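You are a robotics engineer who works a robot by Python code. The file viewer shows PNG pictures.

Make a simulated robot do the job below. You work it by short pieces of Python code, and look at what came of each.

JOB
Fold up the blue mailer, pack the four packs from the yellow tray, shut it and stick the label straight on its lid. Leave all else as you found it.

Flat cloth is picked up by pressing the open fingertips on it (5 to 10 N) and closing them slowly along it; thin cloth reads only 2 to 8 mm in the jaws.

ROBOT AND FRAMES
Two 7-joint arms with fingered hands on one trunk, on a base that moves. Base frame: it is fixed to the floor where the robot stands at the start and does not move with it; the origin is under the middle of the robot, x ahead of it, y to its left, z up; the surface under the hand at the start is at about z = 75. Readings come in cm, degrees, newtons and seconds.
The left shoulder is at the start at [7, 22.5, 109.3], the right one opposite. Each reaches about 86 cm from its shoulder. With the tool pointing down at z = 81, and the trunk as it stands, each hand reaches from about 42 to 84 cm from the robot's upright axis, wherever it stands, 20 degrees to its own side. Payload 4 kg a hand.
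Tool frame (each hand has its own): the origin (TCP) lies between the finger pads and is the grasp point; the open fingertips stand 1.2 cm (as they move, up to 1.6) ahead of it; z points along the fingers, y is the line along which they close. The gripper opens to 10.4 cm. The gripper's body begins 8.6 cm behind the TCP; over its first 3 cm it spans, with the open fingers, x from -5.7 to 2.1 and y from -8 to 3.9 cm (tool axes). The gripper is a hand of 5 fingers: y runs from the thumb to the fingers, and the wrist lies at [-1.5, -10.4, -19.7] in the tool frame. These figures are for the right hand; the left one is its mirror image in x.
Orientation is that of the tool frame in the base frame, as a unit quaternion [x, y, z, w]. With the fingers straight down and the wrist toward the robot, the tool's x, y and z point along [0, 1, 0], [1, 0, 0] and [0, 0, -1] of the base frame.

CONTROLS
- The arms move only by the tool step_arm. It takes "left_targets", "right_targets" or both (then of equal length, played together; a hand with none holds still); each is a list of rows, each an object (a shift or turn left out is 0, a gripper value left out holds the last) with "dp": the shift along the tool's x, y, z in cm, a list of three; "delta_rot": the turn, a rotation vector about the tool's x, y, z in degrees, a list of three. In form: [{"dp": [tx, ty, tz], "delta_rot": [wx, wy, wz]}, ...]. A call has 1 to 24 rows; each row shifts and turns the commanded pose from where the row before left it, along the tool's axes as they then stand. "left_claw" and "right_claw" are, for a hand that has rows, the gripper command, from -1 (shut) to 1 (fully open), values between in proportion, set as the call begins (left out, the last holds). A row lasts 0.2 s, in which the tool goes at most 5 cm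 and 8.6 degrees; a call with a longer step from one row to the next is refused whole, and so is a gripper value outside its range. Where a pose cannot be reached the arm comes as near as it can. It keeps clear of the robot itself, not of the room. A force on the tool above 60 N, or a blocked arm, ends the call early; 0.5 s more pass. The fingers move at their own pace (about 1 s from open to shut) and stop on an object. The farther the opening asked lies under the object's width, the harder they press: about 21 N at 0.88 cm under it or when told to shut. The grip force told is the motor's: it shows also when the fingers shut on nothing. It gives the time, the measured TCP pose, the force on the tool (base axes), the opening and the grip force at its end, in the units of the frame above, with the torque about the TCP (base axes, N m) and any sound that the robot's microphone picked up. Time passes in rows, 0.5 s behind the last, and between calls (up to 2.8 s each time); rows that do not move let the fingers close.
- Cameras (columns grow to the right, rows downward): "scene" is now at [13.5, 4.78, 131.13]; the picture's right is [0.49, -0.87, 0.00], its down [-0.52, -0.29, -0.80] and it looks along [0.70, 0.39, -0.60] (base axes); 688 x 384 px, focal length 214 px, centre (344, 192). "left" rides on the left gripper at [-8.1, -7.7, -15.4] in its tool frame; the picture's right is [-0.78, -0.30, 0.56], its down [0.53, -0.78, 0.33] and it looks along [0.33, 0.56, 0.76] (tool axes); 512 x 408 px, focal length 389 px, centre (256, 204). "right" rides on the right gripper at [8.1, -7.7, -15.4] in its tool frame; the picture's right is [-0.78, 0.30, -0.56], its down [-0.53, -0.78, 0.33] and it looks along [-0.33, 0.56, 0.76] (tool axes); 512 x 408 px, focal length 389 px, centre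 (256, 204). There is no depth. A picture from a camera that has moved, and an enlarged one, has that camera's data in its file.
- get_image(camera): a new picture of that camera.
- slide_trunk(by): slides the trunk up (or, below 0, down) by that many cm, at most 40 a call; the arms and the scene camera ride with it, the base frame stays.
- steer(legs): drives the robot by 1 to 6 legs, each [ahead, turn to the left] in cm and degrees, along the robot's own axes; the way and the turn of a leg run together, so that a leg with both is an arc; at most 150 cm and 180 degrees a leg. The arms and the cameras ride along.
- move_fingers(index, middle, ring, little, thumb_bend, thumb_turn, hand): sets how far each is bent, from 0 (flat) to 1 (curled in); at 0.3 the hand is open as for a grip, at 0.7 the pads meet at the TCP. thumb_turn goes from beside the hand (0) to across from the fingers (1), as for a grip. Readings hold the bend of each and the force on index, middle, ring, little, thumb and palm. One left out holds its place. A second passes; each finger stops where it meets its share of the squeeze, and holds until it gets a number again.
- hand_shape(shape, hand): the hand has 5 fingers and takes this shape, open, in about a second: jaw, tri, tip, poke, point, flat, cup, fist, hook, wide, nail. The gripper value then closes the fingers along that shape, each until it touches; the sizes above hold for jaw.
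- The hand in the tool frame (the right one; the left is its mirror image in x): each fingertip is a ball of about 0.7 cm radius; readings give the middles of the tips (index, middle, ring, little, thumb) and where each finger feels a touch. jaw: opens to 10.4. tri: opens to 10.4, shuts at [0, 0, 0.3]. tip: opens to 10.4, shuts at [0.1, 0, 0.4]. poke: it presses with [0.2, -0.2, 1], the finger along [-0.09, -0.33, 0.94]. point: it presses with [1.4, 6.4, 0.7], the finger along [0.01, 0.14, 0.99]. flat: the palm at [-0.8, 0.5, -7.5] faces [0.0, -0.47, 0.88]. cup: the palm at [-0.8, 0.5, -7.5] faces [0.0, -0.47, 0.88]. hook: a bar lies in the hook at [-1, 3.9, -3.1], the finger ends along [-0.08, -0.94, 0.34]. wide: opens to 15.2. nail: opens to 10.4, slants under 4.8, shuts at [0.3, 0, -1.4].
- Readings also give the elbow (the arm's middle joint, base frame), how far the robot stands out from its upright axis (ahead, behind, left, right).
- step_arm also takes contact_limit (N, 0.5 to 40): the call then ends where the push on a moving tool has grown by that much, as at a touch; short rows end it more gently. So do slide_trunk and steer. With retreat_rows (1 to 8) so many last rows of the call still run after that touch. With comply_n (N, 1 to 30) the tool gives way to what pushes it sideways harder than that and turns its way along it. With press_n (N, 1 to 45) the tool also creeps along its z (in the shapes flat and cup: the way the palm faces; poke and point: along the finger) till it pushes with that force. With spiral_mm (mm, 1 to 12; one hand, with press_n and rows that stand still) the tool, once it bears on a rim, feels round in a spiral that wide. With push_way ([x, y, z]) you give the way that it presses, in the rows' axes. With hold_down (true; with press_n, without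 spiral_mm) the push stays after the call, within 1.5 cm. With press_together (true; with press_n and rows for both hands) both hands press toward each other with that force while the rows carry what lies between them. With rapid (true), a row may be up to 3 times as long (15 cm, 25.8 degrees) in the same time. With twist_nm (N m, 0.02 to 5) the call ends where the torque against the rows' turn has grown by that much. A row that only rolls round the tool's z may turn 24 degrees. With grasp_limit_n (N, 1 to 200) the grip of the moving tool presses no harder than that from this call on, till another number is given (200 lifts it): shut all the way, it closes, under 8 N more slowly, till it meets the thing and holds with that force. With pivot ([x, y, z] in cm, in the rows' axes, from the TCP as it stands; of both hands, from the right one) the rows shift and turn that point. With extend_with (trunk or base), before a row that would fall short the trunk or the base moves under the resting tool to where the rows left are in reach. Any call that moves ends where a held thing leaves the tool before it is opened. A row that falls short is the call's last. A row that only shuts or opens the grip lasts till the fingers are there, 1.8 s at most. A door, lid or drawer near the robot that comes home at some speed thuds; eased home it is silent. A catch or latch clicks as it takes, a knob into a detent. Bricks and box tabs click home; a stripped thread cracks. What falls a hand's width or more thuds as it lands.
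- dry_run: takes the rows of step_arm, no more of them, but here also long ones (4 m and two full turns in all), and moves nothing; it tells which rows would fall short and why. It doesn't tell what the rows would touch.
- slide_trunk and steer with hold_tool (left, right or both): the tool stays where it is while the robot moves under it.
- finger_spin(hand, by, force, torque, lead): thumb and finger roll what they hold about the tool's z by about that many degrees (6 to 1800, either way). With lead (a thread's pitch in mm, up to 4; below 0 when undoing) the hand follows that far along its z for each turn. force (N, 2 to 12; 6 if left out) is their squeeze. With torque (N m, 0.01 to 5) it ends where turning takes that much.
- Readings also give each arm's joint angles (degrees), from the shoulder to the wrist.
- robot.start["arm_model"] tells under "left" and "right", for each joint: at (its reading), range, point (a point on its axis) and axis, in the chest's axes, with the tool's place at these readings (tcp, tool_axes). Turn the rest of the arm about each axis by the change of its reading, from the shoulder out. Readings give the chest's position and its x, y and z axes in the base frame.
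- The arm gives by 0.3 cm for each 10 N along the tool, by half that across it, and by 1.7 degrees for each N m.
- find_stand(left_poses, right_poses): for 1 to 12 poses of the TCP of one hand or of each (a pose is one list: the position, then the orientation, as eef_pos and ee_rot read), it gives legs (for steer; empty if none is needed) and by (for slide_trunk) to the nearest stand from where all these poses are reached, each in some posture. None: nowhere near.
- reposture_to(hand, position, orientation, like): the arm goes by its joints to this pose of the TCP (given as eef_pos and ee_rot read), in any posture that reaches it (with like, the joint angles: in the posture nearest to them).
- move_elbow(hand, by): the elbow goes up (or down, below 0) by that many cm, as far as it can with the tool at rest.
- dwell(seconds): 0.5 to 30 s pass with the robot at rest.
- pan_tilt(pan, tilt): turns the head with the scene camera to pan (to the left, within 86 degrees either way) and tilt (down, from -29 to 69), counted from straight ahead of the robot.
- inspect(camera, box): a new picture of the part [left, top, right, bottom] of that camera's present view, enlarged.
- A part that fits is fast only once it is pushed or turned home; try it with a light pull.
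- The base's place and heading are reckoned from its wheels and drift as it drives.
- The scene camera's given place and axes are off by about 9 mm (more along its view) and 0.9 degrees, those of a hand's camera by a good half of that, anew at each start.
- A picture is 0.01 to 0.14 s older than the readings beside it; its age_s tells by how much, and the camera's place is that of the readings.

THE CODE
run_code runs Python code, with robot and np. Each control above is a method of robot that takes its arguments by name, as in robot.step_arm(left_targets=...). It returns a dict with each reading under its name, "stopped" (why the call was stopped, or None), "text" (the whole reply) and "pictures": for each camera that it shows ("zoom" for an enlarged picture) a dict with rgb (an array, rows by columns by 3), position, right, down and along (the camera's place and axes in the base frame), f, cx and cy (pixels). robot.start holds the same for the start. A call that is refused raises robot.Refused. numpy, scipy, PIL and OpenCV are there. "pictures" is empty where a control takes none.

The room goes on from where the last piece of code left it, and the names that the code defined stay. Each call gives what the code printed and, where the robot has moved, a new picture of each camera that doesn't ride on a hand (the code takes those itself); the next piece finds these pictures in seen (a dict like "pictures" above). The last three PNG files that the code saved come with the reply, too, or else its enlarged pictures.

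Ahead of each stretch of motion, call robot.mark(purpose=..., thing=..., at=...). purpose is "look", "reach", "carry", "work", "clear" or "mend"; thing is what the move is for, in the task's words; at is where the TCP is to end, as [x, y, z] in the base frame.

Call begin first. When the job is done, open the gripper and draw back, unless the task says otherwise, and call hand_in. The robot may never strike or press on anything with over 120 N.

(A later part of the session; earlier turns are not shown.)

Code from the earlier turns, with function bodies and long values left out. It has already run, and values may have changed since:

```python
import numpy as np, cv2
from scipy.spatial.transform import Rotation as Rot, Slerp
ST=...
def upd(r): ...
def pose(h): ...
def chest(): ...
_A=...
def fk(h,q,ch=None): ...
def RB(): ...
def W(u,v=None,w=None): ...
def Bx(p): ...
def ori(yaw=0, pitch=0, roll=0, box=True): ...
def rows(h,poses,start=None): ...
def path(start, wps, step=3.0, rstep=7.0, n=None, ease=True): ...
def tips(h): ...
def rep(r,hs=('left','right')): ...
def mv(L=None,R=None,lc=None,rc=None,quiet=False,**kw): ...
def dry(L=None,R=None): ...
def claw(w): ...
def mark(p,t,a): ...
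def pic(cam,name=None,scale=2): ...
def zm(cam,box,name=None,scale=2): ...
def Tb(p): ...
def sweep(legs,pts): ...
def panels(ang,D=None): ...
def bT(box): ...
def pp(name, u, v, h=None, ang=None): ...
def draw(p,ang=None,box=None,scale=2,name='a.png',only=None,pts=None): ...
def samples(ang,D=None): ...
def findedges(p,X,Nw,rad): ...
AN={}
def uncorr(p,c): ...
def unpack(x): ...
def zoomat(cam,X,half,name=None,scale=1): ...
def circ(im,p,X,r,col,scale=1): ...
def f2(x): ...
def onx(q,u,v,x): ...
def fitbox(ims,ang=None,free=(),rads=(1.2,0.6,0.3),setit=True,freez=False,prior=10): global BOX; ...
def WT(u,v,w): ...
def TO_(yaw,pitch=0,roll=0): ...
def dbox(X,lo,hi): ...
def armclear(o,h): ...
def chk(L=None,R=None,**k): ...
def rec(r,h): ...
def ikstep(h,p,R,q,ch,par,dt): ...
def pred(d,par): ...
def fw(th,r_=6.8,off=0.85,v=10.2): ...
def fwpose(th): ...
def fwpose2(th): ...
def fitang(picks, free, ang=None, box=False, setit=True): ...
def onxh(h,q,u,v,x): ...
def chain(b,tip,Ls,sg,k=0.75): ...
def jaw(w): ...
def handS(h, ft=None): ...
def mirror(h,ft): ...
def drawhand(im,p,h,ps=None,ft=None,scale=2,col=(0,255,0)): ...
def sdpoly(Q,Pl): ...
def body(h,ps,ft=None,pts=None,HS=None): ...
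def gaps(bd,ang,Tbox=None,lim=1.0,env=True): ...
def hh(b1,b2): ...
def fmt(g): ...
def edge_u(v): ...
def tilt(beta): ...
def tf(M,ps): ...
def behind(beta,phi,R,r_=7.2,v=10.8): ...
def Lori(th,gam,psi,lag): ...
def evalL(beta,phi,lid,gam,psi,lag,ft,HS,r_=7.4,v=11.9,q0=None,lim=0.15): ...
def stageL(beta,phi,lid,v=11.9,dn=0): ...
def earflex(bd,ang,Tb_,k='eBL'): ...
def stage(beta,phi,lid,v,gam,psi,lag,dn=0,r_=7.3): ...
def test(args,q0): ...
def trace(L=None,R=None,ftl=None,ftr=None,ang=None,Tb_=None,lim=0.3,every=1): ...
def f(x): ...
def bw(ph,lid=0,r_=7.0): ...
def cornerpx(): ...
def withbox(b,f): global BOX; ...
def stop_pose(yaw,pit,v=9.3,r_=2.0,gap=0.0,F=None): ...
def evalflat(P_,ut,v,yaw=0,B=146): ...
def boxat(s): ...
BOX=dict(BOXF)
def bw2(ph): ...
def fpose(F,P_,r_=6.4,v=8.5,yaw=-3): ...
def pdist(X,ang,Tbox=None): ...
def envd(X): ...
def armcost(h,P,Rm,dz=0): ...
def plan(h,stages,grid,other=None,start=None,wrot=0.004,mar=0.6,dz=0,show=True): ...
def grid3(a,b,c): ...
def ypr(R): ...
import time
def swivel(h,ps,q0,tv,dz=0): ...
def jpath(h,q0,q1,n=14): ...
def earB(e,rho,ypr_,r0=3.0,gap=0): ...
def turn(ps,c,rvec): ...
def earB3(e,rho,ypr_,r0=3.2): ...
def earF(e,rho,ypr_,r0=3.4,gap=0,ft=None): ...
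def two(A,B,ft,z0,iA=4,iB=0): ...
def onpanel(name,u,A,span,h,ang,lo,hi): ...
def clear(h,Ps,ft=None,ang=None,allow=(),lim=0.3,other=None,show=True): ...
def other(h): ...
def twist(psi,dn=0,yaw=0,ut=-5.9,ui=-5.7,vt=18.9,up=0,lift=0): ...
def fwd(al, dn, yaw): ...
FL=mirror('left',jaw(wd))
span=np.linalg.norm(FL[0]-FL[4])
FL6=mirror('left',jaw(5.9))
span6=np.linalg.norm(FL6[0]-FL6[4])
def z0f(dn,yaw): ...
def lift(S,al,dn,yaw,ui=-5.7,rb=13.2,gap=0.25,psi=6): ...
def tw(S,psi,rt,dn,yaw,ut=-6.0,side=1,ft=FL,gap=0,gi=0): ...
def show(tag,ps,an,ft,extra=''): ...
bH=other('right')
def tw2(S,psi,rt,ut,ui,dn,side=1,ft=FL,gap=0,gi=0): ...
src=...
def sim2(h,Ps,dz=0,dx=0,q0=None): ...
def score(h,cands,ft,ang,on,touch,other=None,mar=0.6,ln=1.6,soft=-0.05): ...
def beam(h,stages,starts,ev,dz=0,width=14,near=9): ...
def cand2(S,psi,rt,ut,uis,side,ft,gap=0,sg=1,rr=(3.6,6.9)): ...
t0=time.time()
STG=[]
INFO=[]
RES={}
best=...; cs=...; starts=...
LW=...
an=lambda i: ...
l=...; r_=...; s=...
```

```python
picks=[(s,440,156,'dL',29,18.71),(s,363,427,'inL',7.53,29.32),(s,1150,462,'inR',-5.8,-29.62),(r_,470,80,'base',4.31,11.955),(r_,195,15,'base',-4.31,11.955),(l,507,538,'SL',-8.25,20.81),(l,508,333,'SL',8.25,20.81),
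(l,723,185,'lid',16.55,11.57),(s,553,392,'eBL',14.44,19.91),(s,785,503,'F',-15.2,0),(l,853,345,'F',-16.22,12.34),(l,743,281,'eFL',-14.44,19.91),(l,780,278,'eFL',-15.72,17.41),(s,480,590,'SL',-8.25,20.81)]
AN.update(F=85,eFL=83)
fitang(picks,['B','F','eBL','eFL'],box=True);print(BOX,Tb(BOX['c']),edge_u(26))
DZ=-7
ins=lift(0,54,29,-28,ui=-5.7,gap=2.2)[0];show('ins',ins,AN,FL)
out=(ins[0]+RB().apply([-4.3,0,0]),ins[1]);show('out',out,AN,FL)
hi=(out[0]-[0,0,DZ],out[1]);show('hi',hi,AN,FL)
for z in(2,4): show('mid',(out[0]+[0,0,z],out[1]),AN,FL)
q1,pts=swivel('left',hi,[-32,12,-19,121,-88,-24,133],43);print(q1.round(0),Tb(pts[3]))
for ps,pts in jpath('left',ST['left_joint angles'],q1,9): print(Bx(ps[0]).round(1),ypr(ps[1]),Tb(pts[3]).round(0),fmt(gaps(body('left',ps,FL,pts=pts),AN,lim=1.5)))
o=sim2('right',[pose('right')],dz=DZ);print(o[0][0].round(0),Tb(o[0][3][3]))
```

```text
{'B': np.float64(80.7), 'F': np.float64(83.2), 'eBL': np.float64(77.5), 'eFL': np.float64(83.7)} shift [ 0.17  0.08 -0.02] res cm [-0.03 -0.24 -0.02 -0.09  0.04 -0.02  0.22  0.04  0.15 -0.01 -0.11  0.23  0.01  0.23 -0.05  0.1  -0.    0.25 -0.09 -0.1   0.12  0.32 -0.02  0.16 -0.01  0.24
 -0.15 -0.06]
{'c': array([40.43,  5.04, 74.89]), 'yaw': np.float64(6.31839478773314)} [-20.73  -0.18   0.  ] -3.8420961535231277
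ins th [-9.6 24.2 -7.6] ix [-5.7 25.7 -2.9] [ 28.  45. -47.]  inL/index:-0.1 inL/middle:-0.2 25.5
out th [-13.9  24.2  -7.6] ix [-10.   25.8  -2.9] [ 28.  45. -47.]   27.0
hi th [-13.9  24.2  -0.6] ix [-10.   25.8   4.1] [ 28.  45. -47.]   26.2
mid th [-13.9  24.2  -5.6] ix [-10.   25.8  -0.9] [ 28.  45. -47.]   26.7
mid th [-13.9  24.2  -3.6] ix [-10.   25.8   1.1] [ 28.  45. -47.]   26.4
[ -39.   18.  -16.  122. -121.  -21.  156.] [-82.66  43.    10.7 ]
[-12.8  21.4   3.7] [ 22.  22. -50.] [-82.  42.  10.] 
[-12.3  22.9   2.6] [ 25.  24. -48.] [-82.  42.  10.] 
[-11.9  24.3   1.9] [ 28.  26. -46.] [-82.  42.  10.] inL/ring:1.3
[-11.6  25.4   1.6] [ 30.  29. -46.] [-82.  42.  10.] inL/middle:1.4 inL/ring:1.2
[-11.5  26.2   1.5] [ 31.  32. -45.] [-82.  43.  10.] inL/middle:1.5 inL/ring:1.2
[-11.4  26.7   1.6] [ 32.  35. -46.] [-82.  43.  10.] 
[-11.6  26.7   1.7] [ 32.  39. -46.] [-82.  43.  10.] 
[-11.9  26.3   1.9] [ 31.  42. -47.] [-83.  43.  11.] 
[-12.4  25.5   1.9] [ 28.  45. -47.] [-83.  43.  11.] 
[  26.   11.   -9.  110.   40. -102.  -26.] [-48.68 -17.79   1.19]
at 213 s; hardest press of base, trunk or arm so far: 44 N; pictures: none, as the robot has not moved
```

```python
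ins=lift(0,43,28,-29,ui=-5.7,gap=2.1)[0];show('ins',ins,AN,FL)
out=(ins[0]+RB().apply([-4.2,0,0]),ins[1]);hi=(out[0]-[0,0,DZ],out[1])
q1,pts=swivel('left',hi,[-32,12,-19,121,-88,-24,133],44);print(q1.round(0),Tb(pts[3]))
g=[gaps(body('left',ps,FL,pts=pts),AN,lim=0.6) for ps,pts in jpath('left',ST['left_joint angles'],q1,12)]+[gaps(body('left',(out[0]+[0,0,z],out[1]),FL),AN,lim=0.6) for z in range(8)]
print([fmt(x) for x in g if x])
if not any(g):
    mark('reach','blue mailer: left wing, from under its overhang',ins[0])
    r=upd(robot.reposture_to(hand='left',position=[float(x) for x in hi[0]],orientation=[float(x) for x in hi[1].as_quat()],like=[float(x) for x in q1]));rep(r)
    r=upd(robot.slide_trunk(by=DZ,hold_tool='right'));rep(r);print(ST['chest position'],Tb(ST['right_elbow']))
    s=zm('scene',[220,85,480,280]);l=pic('left')
    draw(s,name='a.png');draw(l,name='b.png')
```

```text
ins th [-9.7 23.2 -6.9] ix [-5.7 25.7 -2.8] [ 37.  37. -54.]  inL/index:-0.0 inL/middle:0.2 25.4
[ -38.   20.  -22.  124. -102.  -28.  146.] [-81.76  44.    10.47]
[]
clock: 216.0 | right_still pressing with: 22 | right_touch: [-, -, -, -, [0.4, -3.36, 1.16]] | hardest press of base, trunk or arm so far: 44 N | stops so far: 1  
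  left box [-12.28  24.96   2.26] F [-0.6 -0.2  0.3] M [0.03, 0.02, -0.03] w 4.76 ff [0.0, 0.1, 0.0, 0.1, 0.0, 0.1] elb [-24.12, 43.89, 85.26] q [-37.1, 21.8, -23.5, 124.3, -99.7, -30.7, 144.3]
  right box [ 0.18 -2.73  1.74] F [-0.1 -1.  22.1] M [-0.59, 0.47, -0.01] w 4.35 ff [0.0, 0.2, 0.0, 0.0, 22.4, 0.0] elb [10.77, -15.9, 80.95] q [18.9, 11.0, -9.3, 106.2, 38.0, -91.8, -32.3]
clock: 217.7 | right_still pressing with: 22 | right_touch: [[0.99, 3.04, 1.2], [-0.6, 2.8, 1.2], -, -, [0.35, -3.41, 1.14]] | hardest press of base, trunk or arm so far: 44 N | stops so far: 1  
  left box [-12.31  25.04  -4.76] F [-0.1 -0.4  0.1] M [0.01, -0.01, 0.0] w 4.76 ff [0.1, 0.1, 0.0, 0.0, 0.1, 0.0] elb [-23.87, 44.1, 78.46] q [-37.1, 21.9, -23.5, 124.0, -100.2, -30.8, 144.8]
  right box [ 0.21 -2.74  1.68] F [ 0.1 -0.9 20.7] M [-0.43, 0.36, 0.0] w 4.59 ff [1.8, 0.9, 0.0, 0.0, 17.6, 0.0] elb [14.21, -15.68, 75.89] q [25.8, 10.7, -8.3, 110.8, 40.3, -101.5, -26.6]
[-11.07, 11.02, 104.33] [-48.85 -18.25   1.  ]
at 218 s; hardest press of base, trunk or arm so far: 44 N; pictures: scene, a.png, b.png
```

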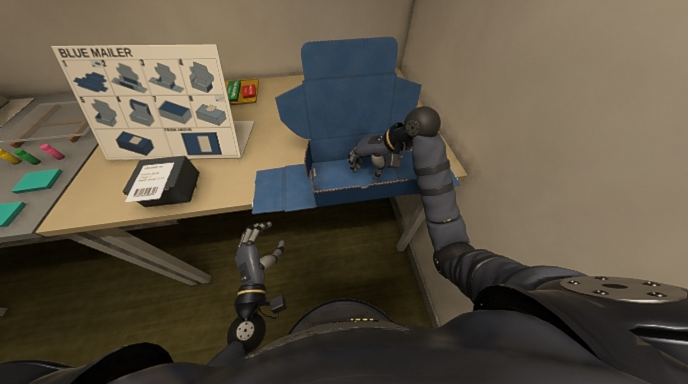

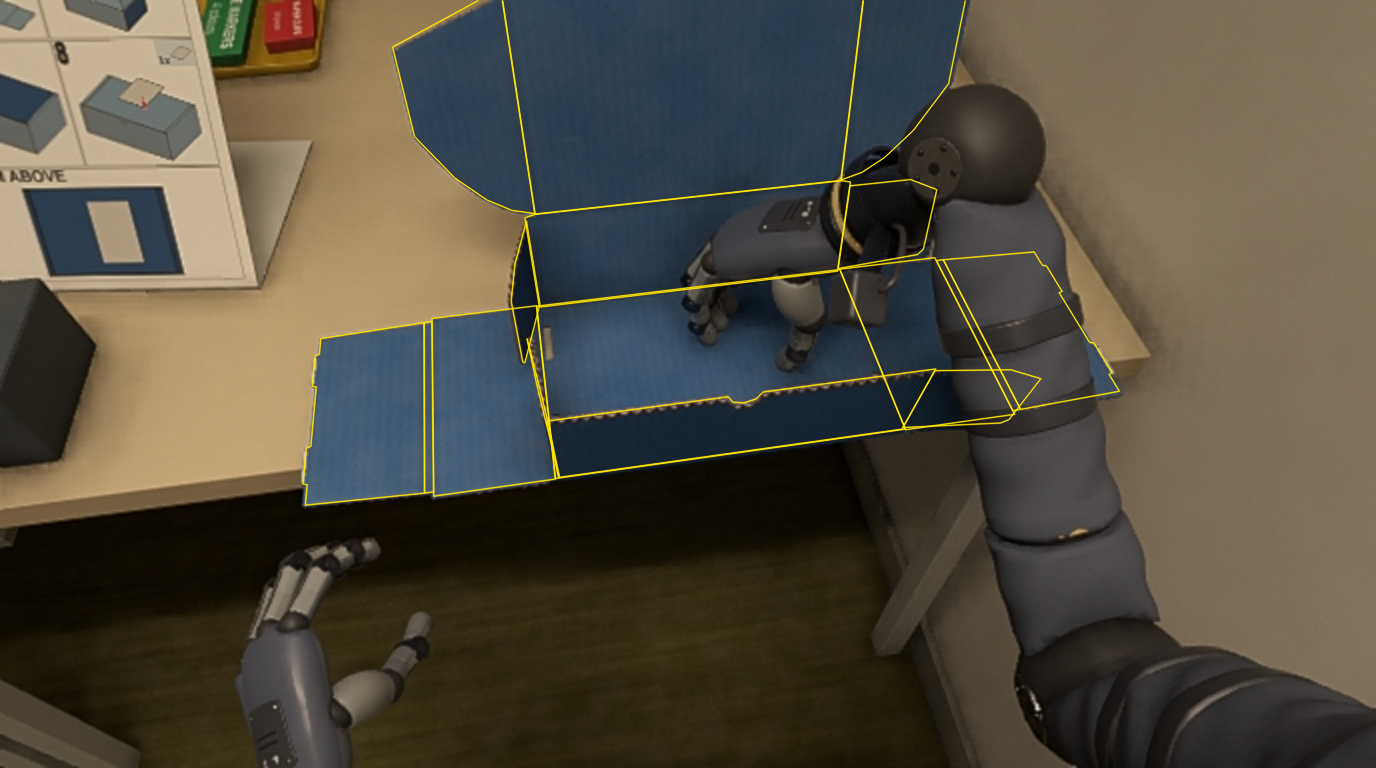

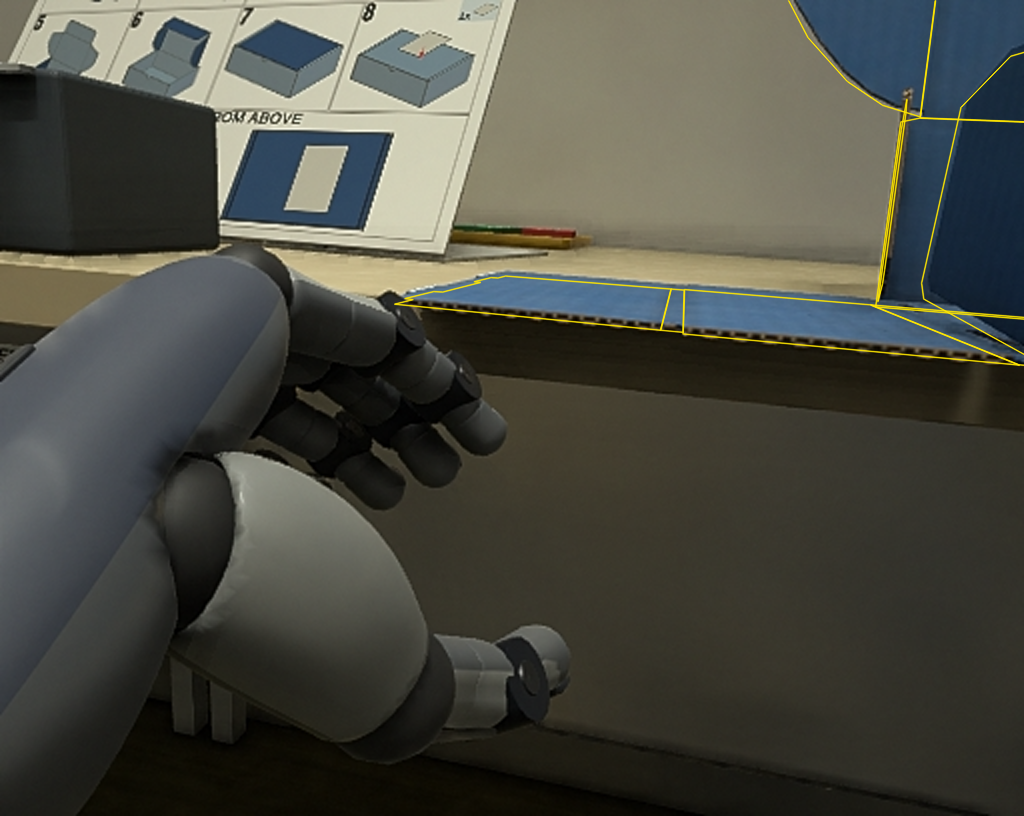

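```python
bH=other('right')
def buildL(Sx=58):
    STG=[];INFO=[]
    for S,ui in((0,-5.6),(15,-5.6),(30,-5.6),(45,-5.7),(Sx+3,-5.7)):
        an=dict(AN,SL=S,spL=6*(S>0));cs=[]
        for al in range(32,60,5):
            for dn in range(10,40,5):
                for yaw in range(-40,-15,5):
                    for g in((1.0,1.6,2.2,2.6) if S==0 else (0,0.5,1.0) if S<40 else (0,)):
                        ps=lift(S,al,dn,yaw,ui,gap=g,rb=12.8)[0];th=Bx(ps[0]+ps[1].apply(FL[4]))
                        if S>10 and th[0]>-9.45: continue
                        cs.append(ps)
        STG.append((cs,score('left',cs,FL,an,['inL'],[0],bH,ln=4.5,soft=0.2 if S==0 else -0.05)));INFO.append(('lift %d'%S,an,FL))
    for S,psi,rt,ut,sd,ft,g in((Sx,6,7.0,-6.2,1,FL,.35),(Sx,28,6.8,-6.1,1,FL,0),(Sx,52,6.5,-6.1,1,FL,0),(Sx,78,6.1,-6.2,1,FL,0),(Sx,102,5.7,-6.3,1,FL,0),(Sx,100,5.7,-9.4,1,FL,0)):
        cs,an=cand2(S,psi,rt,ut,[u for u in ut+np.arange(2,4.6,0.5) if u>-6.2],sd,ft,g);STG.append((cs,score('left',cs,ft,an,['inL','SL','spL'],[0,1,4],bH,ln=3,soft=-0.15)));INFO.append(('S%d psi%d'%(S,psi),an,ft))
    return STG,INFO
STG,INFO=buildL()
best=beam('left',STG,[np.array(ST['left_joint angles'])],(33,52),width=14,near=12);print(best[0])
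WP=[cs[j] for (j,q,v),(cs,sc) in zip(best[3],STG)]
for (j,q,v),ps,(tag,an,ft) in zip(best[3],WP,INFO): show(tag,ps,an,ft,'%s v%.0f'%(q.round(0).astype(int),v))
dry(path(pose('left'),WP))
```

```text
14.22108295149545
lift 0 th [-9.5 22.7 -7.5] ix [-5.6 25.3 -3.3] [ 39.  37. -58.] [ -29   21  -24  118 -100  -29  149] v44 inL/index:0.5 25.1
lift 15 th [-9.5 22.5 -1.8] ix [-5.6 25.4  2.2] [ 41.  34. -65.] [-30  22 -21 126 -91 -24 147] v45 inL/index:0.2 23.7
lift 30 th [-9.8 21.9  1.5] ix [-5.6 24.4  5.4] [ 36.  34. -65.] [-29  25 -19 132 -75 -21 134] v47  22.8
lift 45 th [-9.6 19.1  4.9] ix [-5.7 21.9  8.9] [ 39.  36. -71.] [-27  21 -23 134 -78 -22 133] v45 inL/index:0.0 20.1
lift 61 th [-9.5 15.8  7.4] ix [-5.7 19.1 11.2] [ 44.  31. -78.] [-25  14 -28 134 -79 -24 132] v41 inL/index:0.0 17.4
S58 psi6 th [-6.2 15.2  6.7] ix [-3.2 19.4 10.3] [ 57.  29. -79.] [-22   2 -31 127 -90 -33 133] v34 SL/thumb:0.1 inL/index:0.0 15.0
S58 psi28 th [-6.1 15.4  6.3] ix [-3.6 18.  11.4] [ 53.  50. -63.] [-22   1 -34 127 -99 -35 113] v33 SL/thumb:-0.1 inL/index:0.0 15.1
S58 psi52 th [-6.1 15.2  6.1] ix [-4.1 16.  12. ] [ 36.  68. -38.] [ -20    1  -37  124 -111  -36  101] v32 SL/thumb:-0.0 inL/index:0.0 14.4
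S58 psi78 th [-6.2 15.   5.7] ix [-3.7 13.7 11.3] [-16.  66.   8.] [-23  -2 -30 130 -75 -16  54] v31 SL/thumb:-0.2 inL/index:0.0 13.2
S58 psi102 th [-6.3 14.8  5.4] ix [-3.3 11.6  9.9] [-41.  50.  35.] [ -9  10 -42 134 -50 -41  21] v38 SL/thumb:-0.0 inL/index:0.0 11.0
S58 psi100 th [-9.4 14.8  5.4] ix [-5.9 12.1  9.9] [-31.  49.  27.] [-15   6 -44 137 -57 -45  22] v35 inL/index:0.0 12.5
dry: every row is in reach
at 218 s; hardest press of base, trunk or arm so far: 44 N; pictures: scene
```

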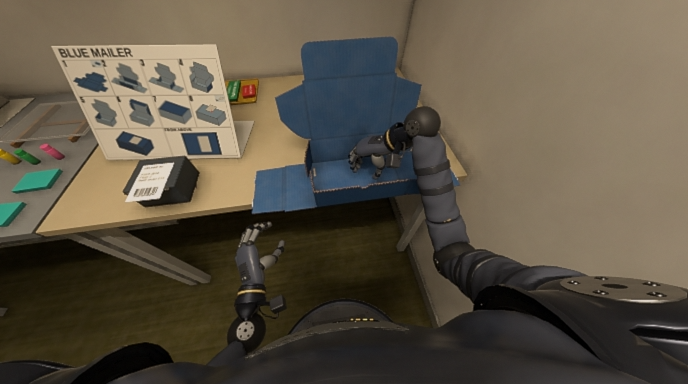

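```python
L0=path(pose('left'),[WP[0]],n=4,ease=False)
L1=path(WP[0],WP[1:5],step=1.6,n=13)
mark('work','blue mailer: raise the left side wall',L1[-1][0])
r=mv(L0+L1)
an=dict(AN,SL=61,spL=6,eBL=86)
s=zm('scene',[220,85,480,280]);l=pic('left');r_=pic('right')
draw(s,an,name='a.png');draw(l,an,name='b.png');draw(r_,an,name='c.png');
```

```text
clock: 221.5 | left_touch: [[-0.94, 3.16, 1.03], -, -, -, -] | right_still pressing with: 22 | right_touch: [-, -, -, -, [0.43, -3.4, 1.27]] | left joints allow a turn about the tool's z of: [220.0, -20.0] | hardest press of base, trunk or arm so far: 44 N | stops so far: 1  
  left box [-8.07 17.96  9.15] F [-1.   1.7 -1.3] M [-0.06, 0.0, 0.01] w 4.8 ff [1.2, 0.0, 0.1, 0.0, 0.1, 0.1] elb [-18.31, 40.25, 73.81] q [-24.7, 14.1, -28.1, 134.1, -79.2, -24.0, 131.5]
at 221 s; hardest press of base, trunk or arm so far: 44 N; pictures: scene, a.png, b.png, c.png
```

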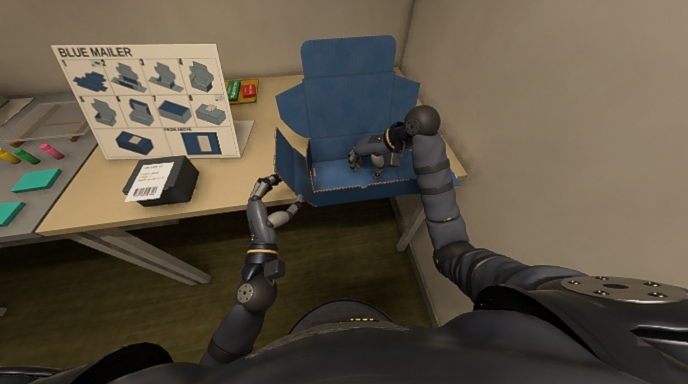

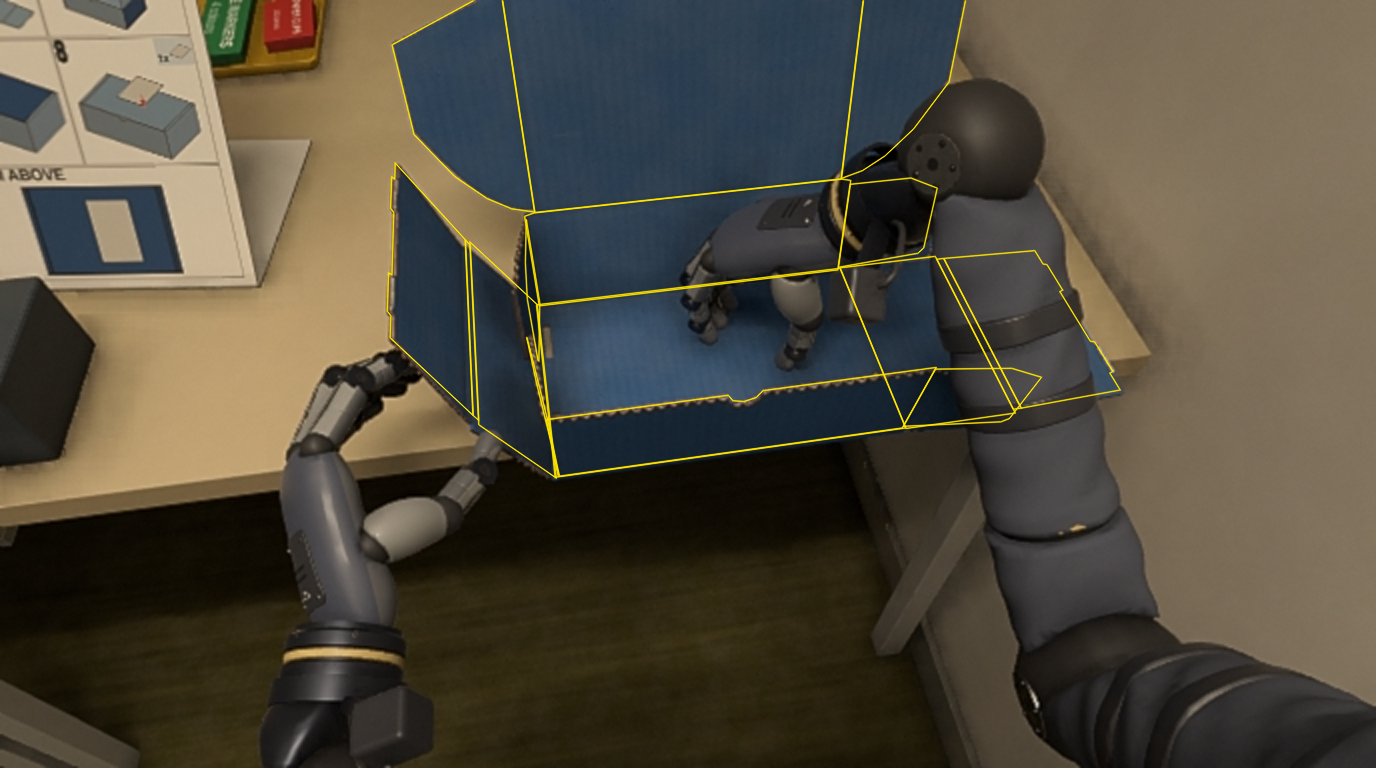

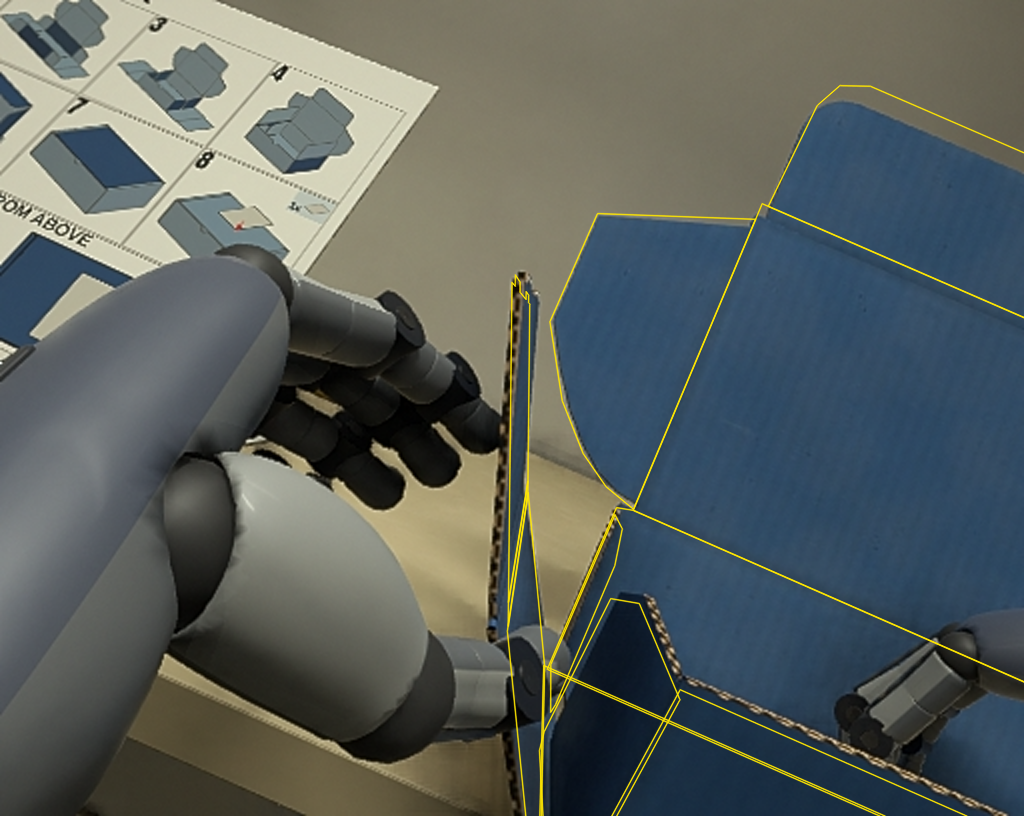

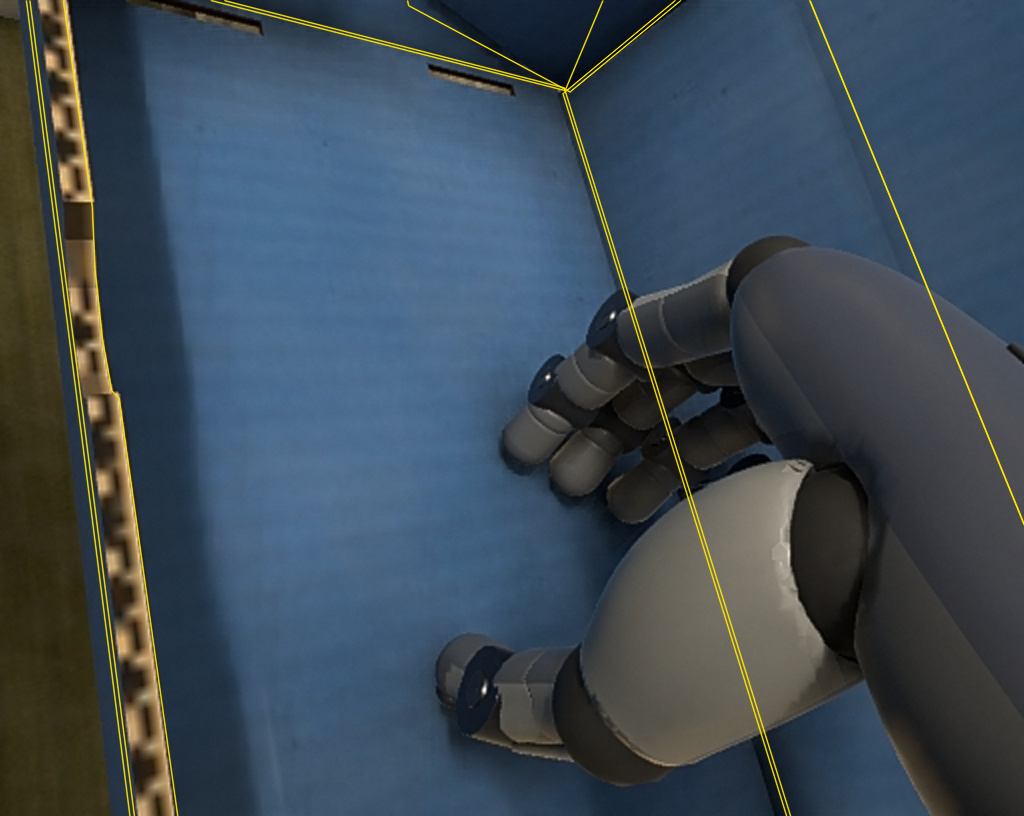

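```python
AN.update(SL=59,spL=10,eBL=84)
def tw3(S,psi,rt,ut,ui,z0,side=1,ft=FL,gap=0,gi=0):
    an=dict(AN,SL=S,spL=min(psi,100),inL=max(psi-100,0));A=pp('SL',ut,12.55+rt,(0.16+0.85+gap) if side>0 else -0.85-gap,an);sp_=np.linalg.norm(ft[0]-ft[4])
    B,v_=onpanel('inL',ui,A,sp_,-0.72-gi,an,22.5,30);return two(A,B,ft,z0),an,v_-20.81
TWP=[]
for S,psi,rt,ut,ui,z0,g in((58,10,7.3,-9.2,-5.6,z0f(14,-34),.6),(58,10,7.0,-6.2,-3.2,z0f(14,-26),.45),(58,30,6.8,-6.1,-3.4,z0f(18,-22),0),(58,54,6.5,-6.1,-3.5,z0f(24,-14),0),(58,79,6.1,-6.2,-3.4,z0f(29,-3),0),(58,103,5.7,-6.3,-3.2,z0f(33,8),0)):
    ps,an,r__=tw3(S,psi,rt,ut,ui,z0,gap=g);TWP.append(ps);show('psi %d'%psi,ps,an,FL,'r %.1f'%r__)
L1=path(pose('left'),TWP[:2],step=0.9,n=7);L2=path(TWP[1],TWP[2:],rstep=6.5,n=18)
o=sim2('left',L1+L2);print(np.array([x[0] for x in o])[::3].round(0),[round(Tb(x[3][3])[1]) for x in o[::3]])
if dry(L1+L2):
    mark('work','blue mailer: break the left double fold',L2[-1][0])
    r=mv(L1)
    if not r['stopped'] and max(ST['left_finger forces'])<4: r=mv(L2)
    an=dict(AN,SL=58,spL=50,inL=50)
    s=zm('scene',[220,85,480,280]);l=pic('left');r_=pic('right')
    draw(s,an,name='a.png');draw(l,an,name='b.png');
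```

```text
psi 10 th [-9.2 15.1  7.1] ix [-5.6 19.1 10.3] [ 51.  26. -75.] r 3.8 inL/index:0.0 16.7
psi 10 th [-6.2 15.1  6.7] ix [-3.2 19.2 10.5] [ 57.  31. -74.] r 4.0 SL/thumb:0.3 inL/index:0.0 15.0
psi 30 th [-6.1 15.4  6.3] ix [-3.4 17.9 11.4] [ 49.  50. -64.] r 4.4 SL/thumb:-0.2 inL/index:0.0 15.1
psi 54 th [-6.1 15.2  6.1] ix [-3.5 15.9 11.7] [ 27.  63. -37.] r 4.7 SL/thumb:-0.2 inL/index:0.0 15.0
psi 79 th [-6.2 15.   5.7] ix [-3.4 13.7 11.2] [-15.  63.  10.] r 5.2 SL/thumb:-0.0 inL/index:0.0 13.1
psi 103 th [-6.3 14.8  5.4] ix [-3.2 11.6  9.8] [-41.  49.  39.] r 5.9 SL/thumb:0.1 inL/index:0.0 11.0
[[-25.  13. -29. 134. -78. -26. 129.]
 [-25.   5. -33. 133. -81. -34. 122.]
 [-21.   1. -32. 129. -85. -36. 122.]
 [-20.   4. -33. 129. -89. -35. 118.]
 [-19.   6. -34. 129. -91. -32. 106.]
 [-18.   6. -35. 130. -87. -30.  87.]
 [-16.   6. -37. 131. -77. -32.  61.]
 [-11.   8. -42. 132. -64. -39.  37.]
 [ -7.  10. -45. 133. -57. -46.  23.]] [40, 35, 33, 34, 36, 35, 35, 37, 37]
dry: every row is in reach
clock: 223.4 | left_touch: [[-1.13, 2.74, 0.54], -, -, -, -] | right_still pressing with: 22 | right_touch: [[0.98, 3.02, 1.15], [-0.57, 2.75, 1.14], -, -, [0.45, -3.39, 1.13]] | left joints allow a turn about the tool's z of: [320.0, -40.0] | hardest press of base, trunk or arm so far: 44 N | stops so far: 1  
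  left box [-5.17 17.44  8.35] F [-0.2  1.2 -0.7] M [-0.04, 0.02, 0.01] w 4.78 ff [1.0, 0.0, 0.1, 0.1, 0.0, 0.0] elb [-12.4, 38.96, 72.16] q [-13.3, 12.3, -41.2, 128.4, -82.1, -50.2, 125.7]
clock: 227.5 | left_touch: [[-1.0, 3.09, 0.67], -, -, -, [0.79, -3.77, 0.43]] | right_still pressing with: 22 | right_touch: [[1.0, 3.11, 1.16], -, -, -, [0.5, -3.42, 1.16]] | left joints allow a turn about the tool's z of: [250.0, -50.0] | hardest press of base, trunk or arm so far: 44 N | stops so far: 1  
  left box [-5.52 13.38  8.26] F [-1.2  1.7  5.2] M [-0.14, -0.11, 0.03] w 4.85 ff [4.4, 0.1, 0.0, 0.0, 2.3, 0.0] elb [-5.01, 41.96, 71.68] q [0.6, 16.3, -52.5, 133.1, -58.5, -54.7, 30.3]
at 227 s; hardest press of base, trunk or arm so far: 44 N; pictures: scene, a.png, b.png
```

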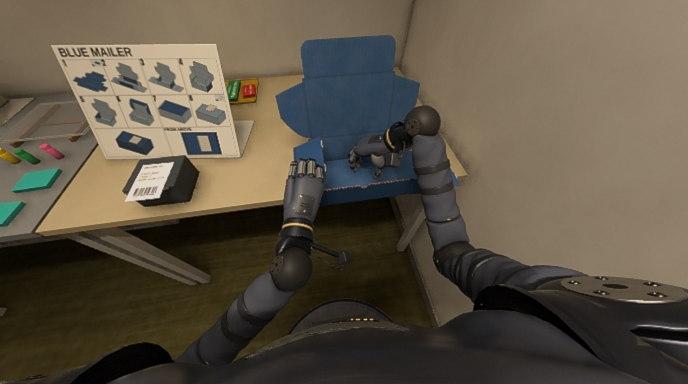

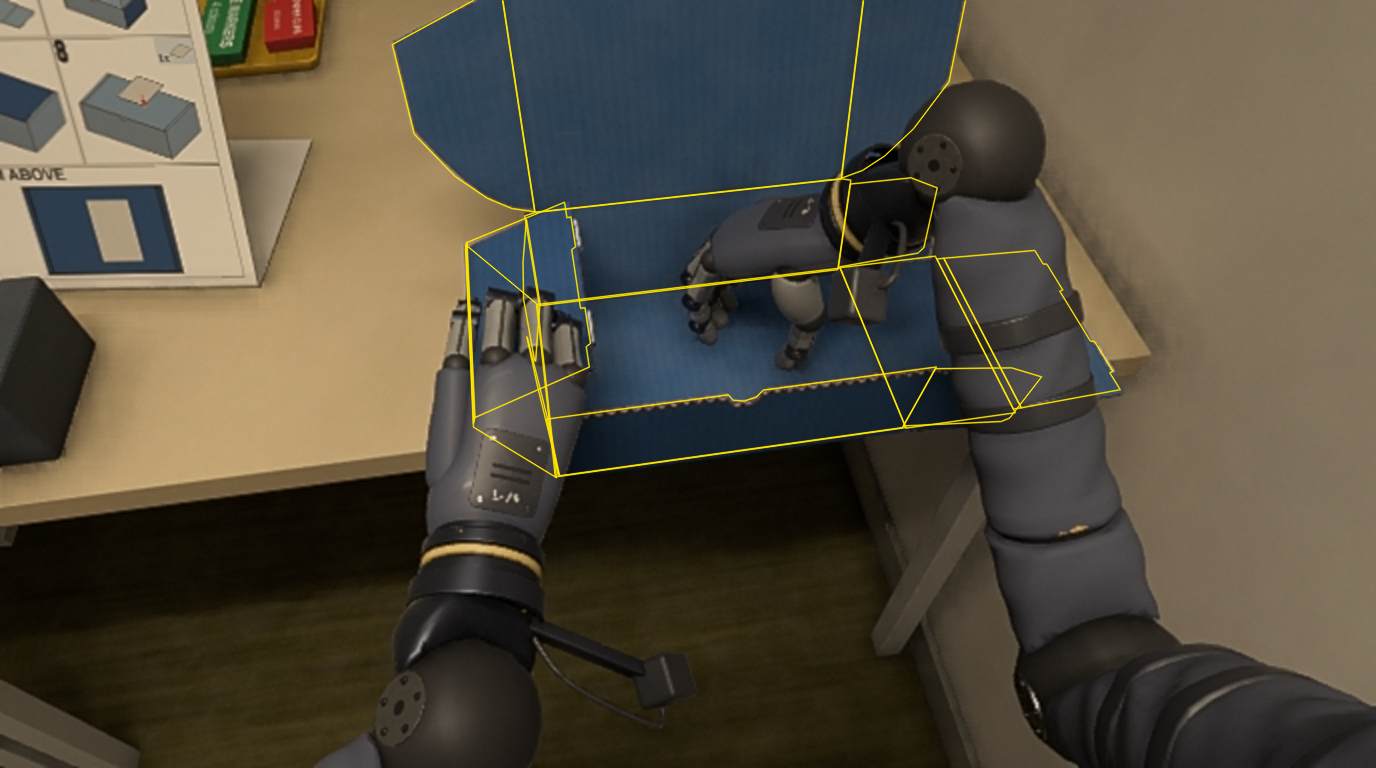

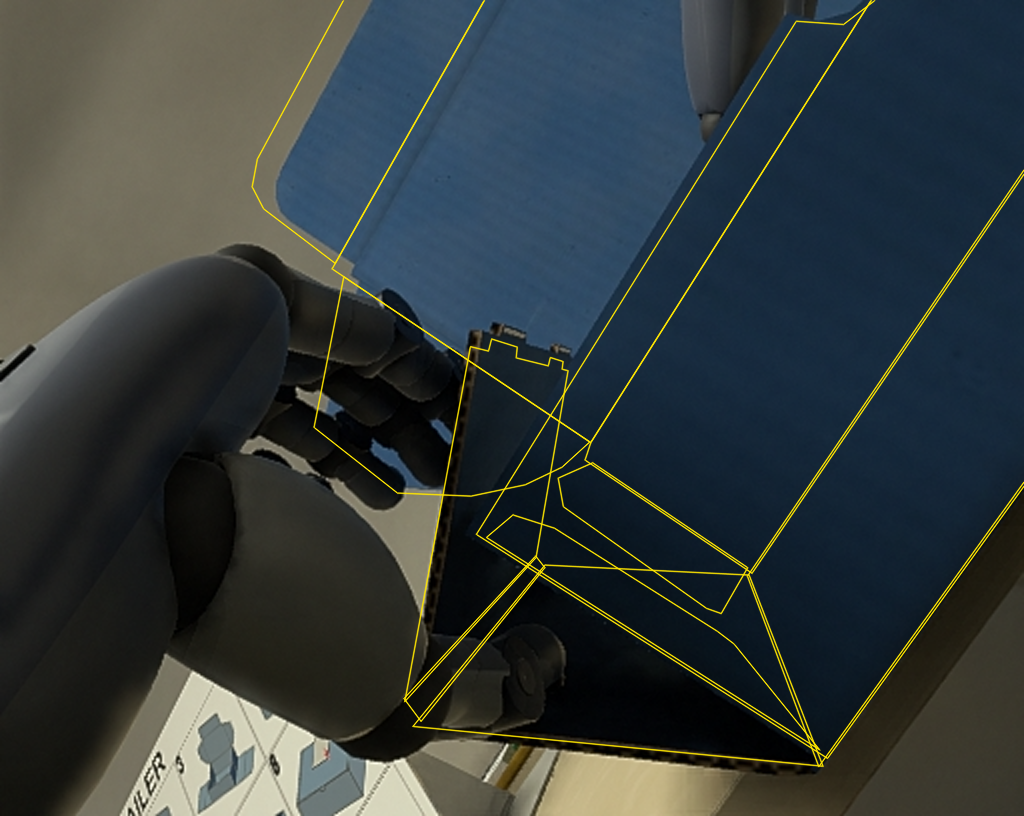

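```python
AN.update(SL=58,spL=50,inL=50)
def ix(ps,ft): return Bx(ps[0]+ps[1].apply(ft[0]))
A_=np.array([-9.6,14.9,5.9]);B_=np.array([-5.9,12.3,10.1]);B_=A_+(B_-A_)/np.linalg.norm(B_-A_)*span
w1=two(A_,B_,FL,z0f(38,4));show('out',w1,AN,FL)
B2=B_;A2=np.array([-9.7,17.0,5.3]);A2=B2+(A2-B2)/np.linalg.norm(A2-B2)*span6
w2=two(A2,B2,FL6,z0f(42,2));show('over',w2,AN,FL6)
L1=path(pose('left'),[w1],n=6);L2=path(w1,[w2],n=5)
clear('left',L1,FL,allow=('inL/index',),lim=0.1)
if dry(L1+L2):
    mark('work','blue mailer: left side wall, thumb to the outside',L2[-1][0])
    r=mv(L1)
    if not r['stopped']: r=mv(L2,lc=claw(5.9))
    print(Bx(tips('left')).round(2))
    s=zm('scene',[260,120,420,240]);l=pic('left')
    draw(s,name='a.png');draw(l,name='b.png');
```

```text
out th [-9.6 14.9  5.9] ix [-5.8 12.3 10.2] [-29.  46.  25.]  inL/index:-0.1 12.6
over th [-9.5 16.7  5.6] ix [-5.8 12.3 10.2] [-47.  42.  34.]  SL/thumb:0.6 inL/index:-0.1 12.6
dry: every row is in reach
clock: 229.2 | left_touch: [[-0.95, 3.15, 0.87], -, -, -, -] | right_still pressing with: 22 | right_touch: [[1.03, 3.1, 1.23], -, -, -, [0.45, -3.35, 1.16]] | left joints allow a turn about the tool's z of: [20.0, 0.0] | hardest press of base, trunk or arm so far: 44 N | stops so far: 1  
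  left box [-8.04 13.87  8.4 ] F [-0.1  1.2  0.5] M [0.01, -0.02, 0.04] w 4.85 ff [1.7, 0.0, 0.2, 0.0, 0.0, 0.1] elb [-6.65, 39.77, 71.61] q [-2.5, 12.8, -52.3, 139.2, -52.8, -62.6, 26.5]
clock: 230.7 | left_touch: [[-1.01, 3.81, 0.91], -, -, -, -] | right_still pressing with: 22 | right_touch: [[1.04, 3.13, 1.21], -, -, -, [0.46, -3.41, 1.23]] | left joints allow a turn about the tool's z of: [0.0, -10.0] | hardest press of base, trunk or arm so far: 44 N | stops so far: 1  
  left box [-8.16 14.86  8.61] F [0.3 0.2 0.9] M [-0.01, -0.04, 0.02] w 5.97 ff [1.6, 0.1, 0.0, 0.0, 0.1, 0.0] elb [-4.07, 47.01, 73.99] q [2.8, 25.7, -50.3, 143.7, -35.8, -58.3, 21.1]
[[-6.09 12.37 10.46]
 [-5.58 13.83 11.39]
 [-5.29 15.11 12.24]
 [-5.62 16.47 13.73]
 [-9.86 16.85  5.94]]
at 231 s; hardest press of base, trunk or arm so far: 44 N; pictures: scene, a.png, b.png
```

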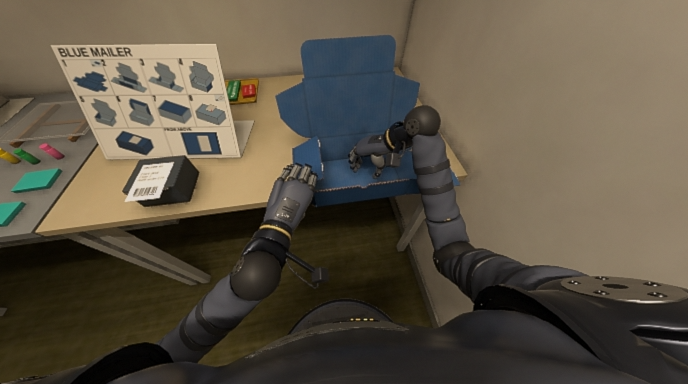

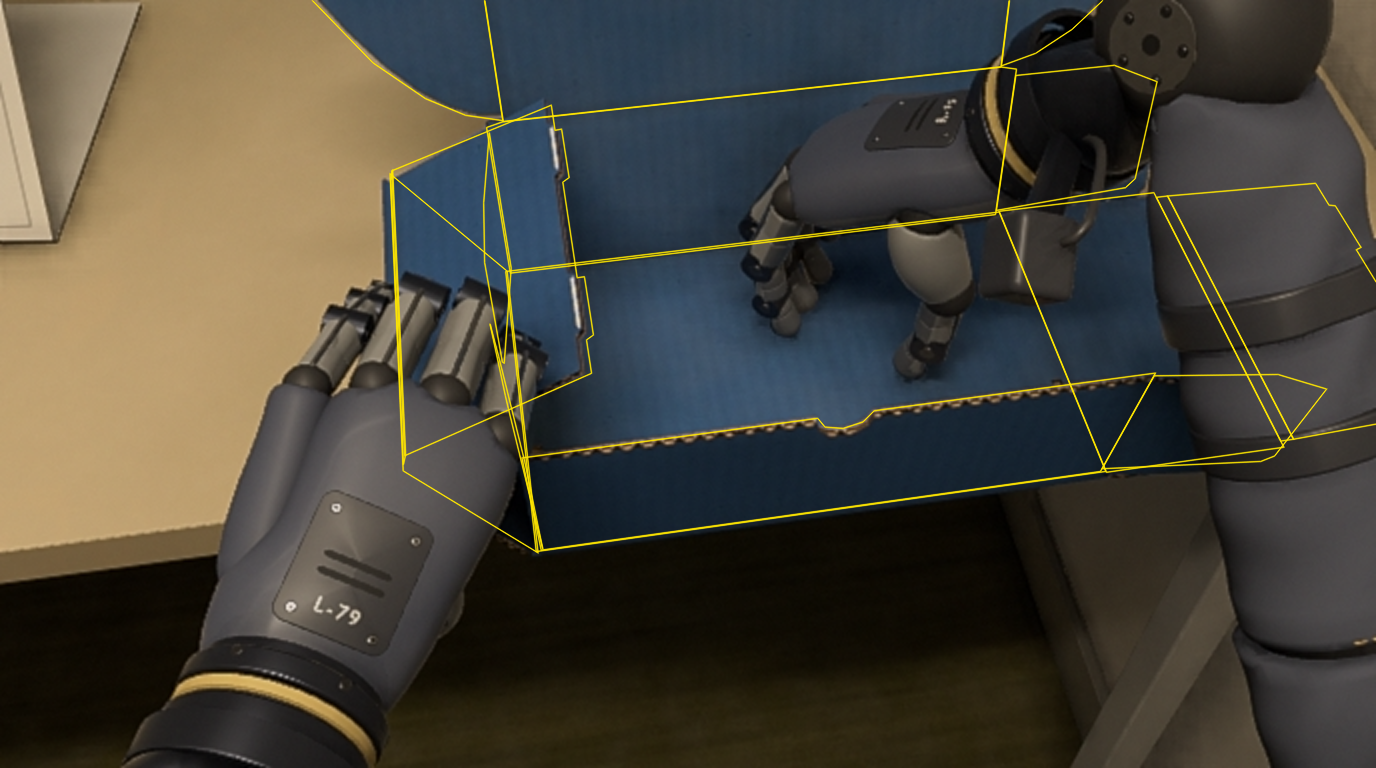

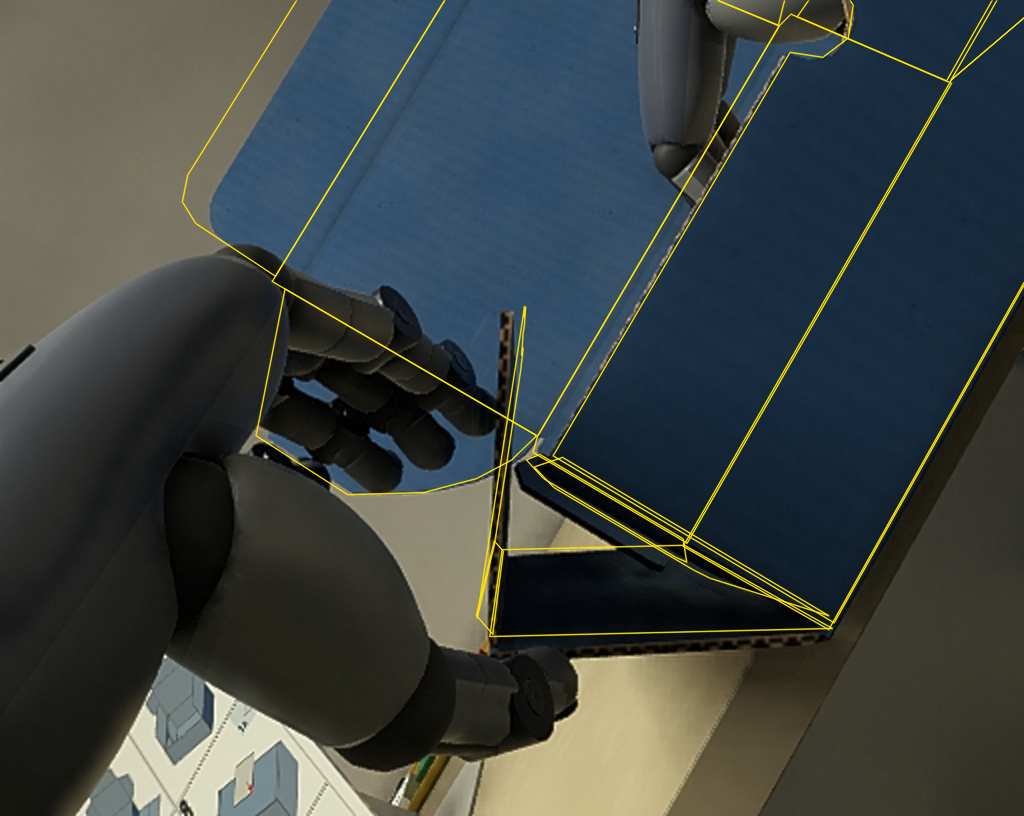

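```python
picks=[(l,507,312,'inL',-7.53,29.32),(l,492,650,'SL',-8.25,20.81),(s,385,180,'SL',8.25,20.81),(s,543,100,'inL',7.53,29.32),(s,578,374,'inL',-7.53,29.32)]
fitang(picks,['SL','spL']);print(AN)
def tw4(S,psi,rt,ut,ui,z0,ft=FL6,gap=0,gi=0):
    an=dict(AN,SL=S,spL=psi/2,inL=psi/2);A=pp('SL',ut,12.55+rt,-0.85-gap,an);sp_=np.linalg.norm(ft[0]-ft[4])
    B,v_=onpanel('inL',ui,A,sp_,-0.72-gi,an,22.5,30);return two(A,B,ft,z0),an,v_-21.42
PP=[]
for S,psi,rt,ut,ui,z0,g in((55,97,6.3,-9.2,-5.9,z0f(40,0),.4),(55,97,6.3,-6.0,-3.2,z0f(42,4),.3),(68,84,6.5,-4.8,-2.8,z0f(48,4),0),(81,75,6.6,-3.8,-2.4,z0f(54,0),0),(92,72,6.6,-3.0,-2.2,z0f(58,-5),0),(92,95,5.9,-2.3,-2.0,z0f(62,0),0),(92,120,5.2,-1.8,-1.9,z0f(67,0),0)):
    ps,an,r__=tw4(S,psi,rt,ut,ui,z0,gap=g);PP.append(ps);show('S%d psi %d'%(S,psi),ps,dict(an,eBL=90,eFL=90) if S>80 else an,FL6,'r %.1f'%r__)
L1=path(pose('left'),PP[:2],step=0.9,n=7);L2=path(PP[1],PP[2:5],step=1,rstep=5,n=12);L3=path(PP[4],PP[5:],step=1,rstep=5,n=9)
o=sim2('left',L1+L2+L3);print(np.array([x[0] for x in o])[::3].round(0),[round(Tb(x[3][3])[1]) for x in o[::3]]);armclear(o,'left')
dry(L1+L2+L3)
```

```text
{'SL': np.float64(56.3), 'spL': np.float64(49.3)} shift [-0. -0.  0.] res cm [ 0.03  0.07 -0.04  0.01 -0.02 -0.12 -0.07  0.06  0.08 -0.14]
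{'F': np.float64(83.17773199360377), 'B': np.float64(80.7296432299408), 'lid': np.float64(-1.6257616118539169), 'eFL': np.float64(83.70008023447399), 'eBL': 84, 'dL': np.float64(-0.7371828486843043), 'eBR': np.float64(-4.936255261850186), 'eFR': np.float64(-5.879486460969464), 'SL': np.float64(56.26716163656749), 'spL': np.float64(49.25220524280043), 'inL': 50}
S55 psi 97 th [-9.2 17.3  4.5] ix [-5.9 13.8 10.1] [-40.  53.  29.] r 4.2 inL/index:0.0 14.1
S55 psi 97 th [-6.  17.2  4.5] ix [-3.2 13.5 10.3] [-47.  55.  36.] r 4.5 SL/thumb:0.4 inL/index:0.0 12.8
S68 psi 84 th [-4.8 15.8  5.8] ix [-2.8 11.5 11.3] [-61.  53.  40.] r 4.9 SL/thumb:0.1 spL/thumb:0.5 inL/index:0.0 10.9
S81 psi 75 th [-3.8 14.5  6.5] ix [-2.4  9.3 11.5] [-70.  47.  36.] r 5.0 SL/thumb:0.1 inL/index:0.0 8.8
S92 psi 72 th [-3.  13.2  6.7] ix [-2.2  7.3 11. ] [-78.  39.  32.] r 5.0 eFL/thumb:0.1 SL/thumb:0.1 inL/index:0.0 6.7
S92 psi 95 th [-2.3 13.3  6. ] ix [-2.   6.5  8.9] [-83.  26.  28.] r 5.2 eFL/thumb:0.1 SL/thumb:0.1 inL/index:0.0 5.8
S92 psi 120 th [-1.8 13.3  5.3] ix [-1.9  6.   6. ] [-87.   8.  23.] r 6.3 eFL/thumb:0.1 SL/thumb:0.1 inL/index:0.0 inL/middle:0.5 4.1
[[  1.  26. -49. 143. -39. -55.  24.]
 [ -8.  26. -45. 138. -55. -41.  41.]
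 [ -4.  26. -43. 135. -54. -38.  42.]
 [  3.  32. -45. 135. -44. -35.  39.]
 [ 16.  40. -50. 134. -26. -33.  36.]
 [ 32.  46. -59. 132.  -7. -30.  33.]
 [ 45.  48. -67. 130.   8. -27.  28.]
 [ 61.  49. -79. 127.  25. -28.  20.]
 [ 80.  44. -93. 122.  47. -32.   9.]
 [ 88.  39. -98. 118.  61. -36.   1.]] [46, 46, 46, 49, 53, 56, 56, 56, 54, 52]
    left clear {'wall': 51.8, 'table': 15.9, 'stand': 12.9, 'card': 29.1}
dry: every row is in reach
at 231 s; hardest press of base, trunk or arm so far: 44 N; pictures: scene
```

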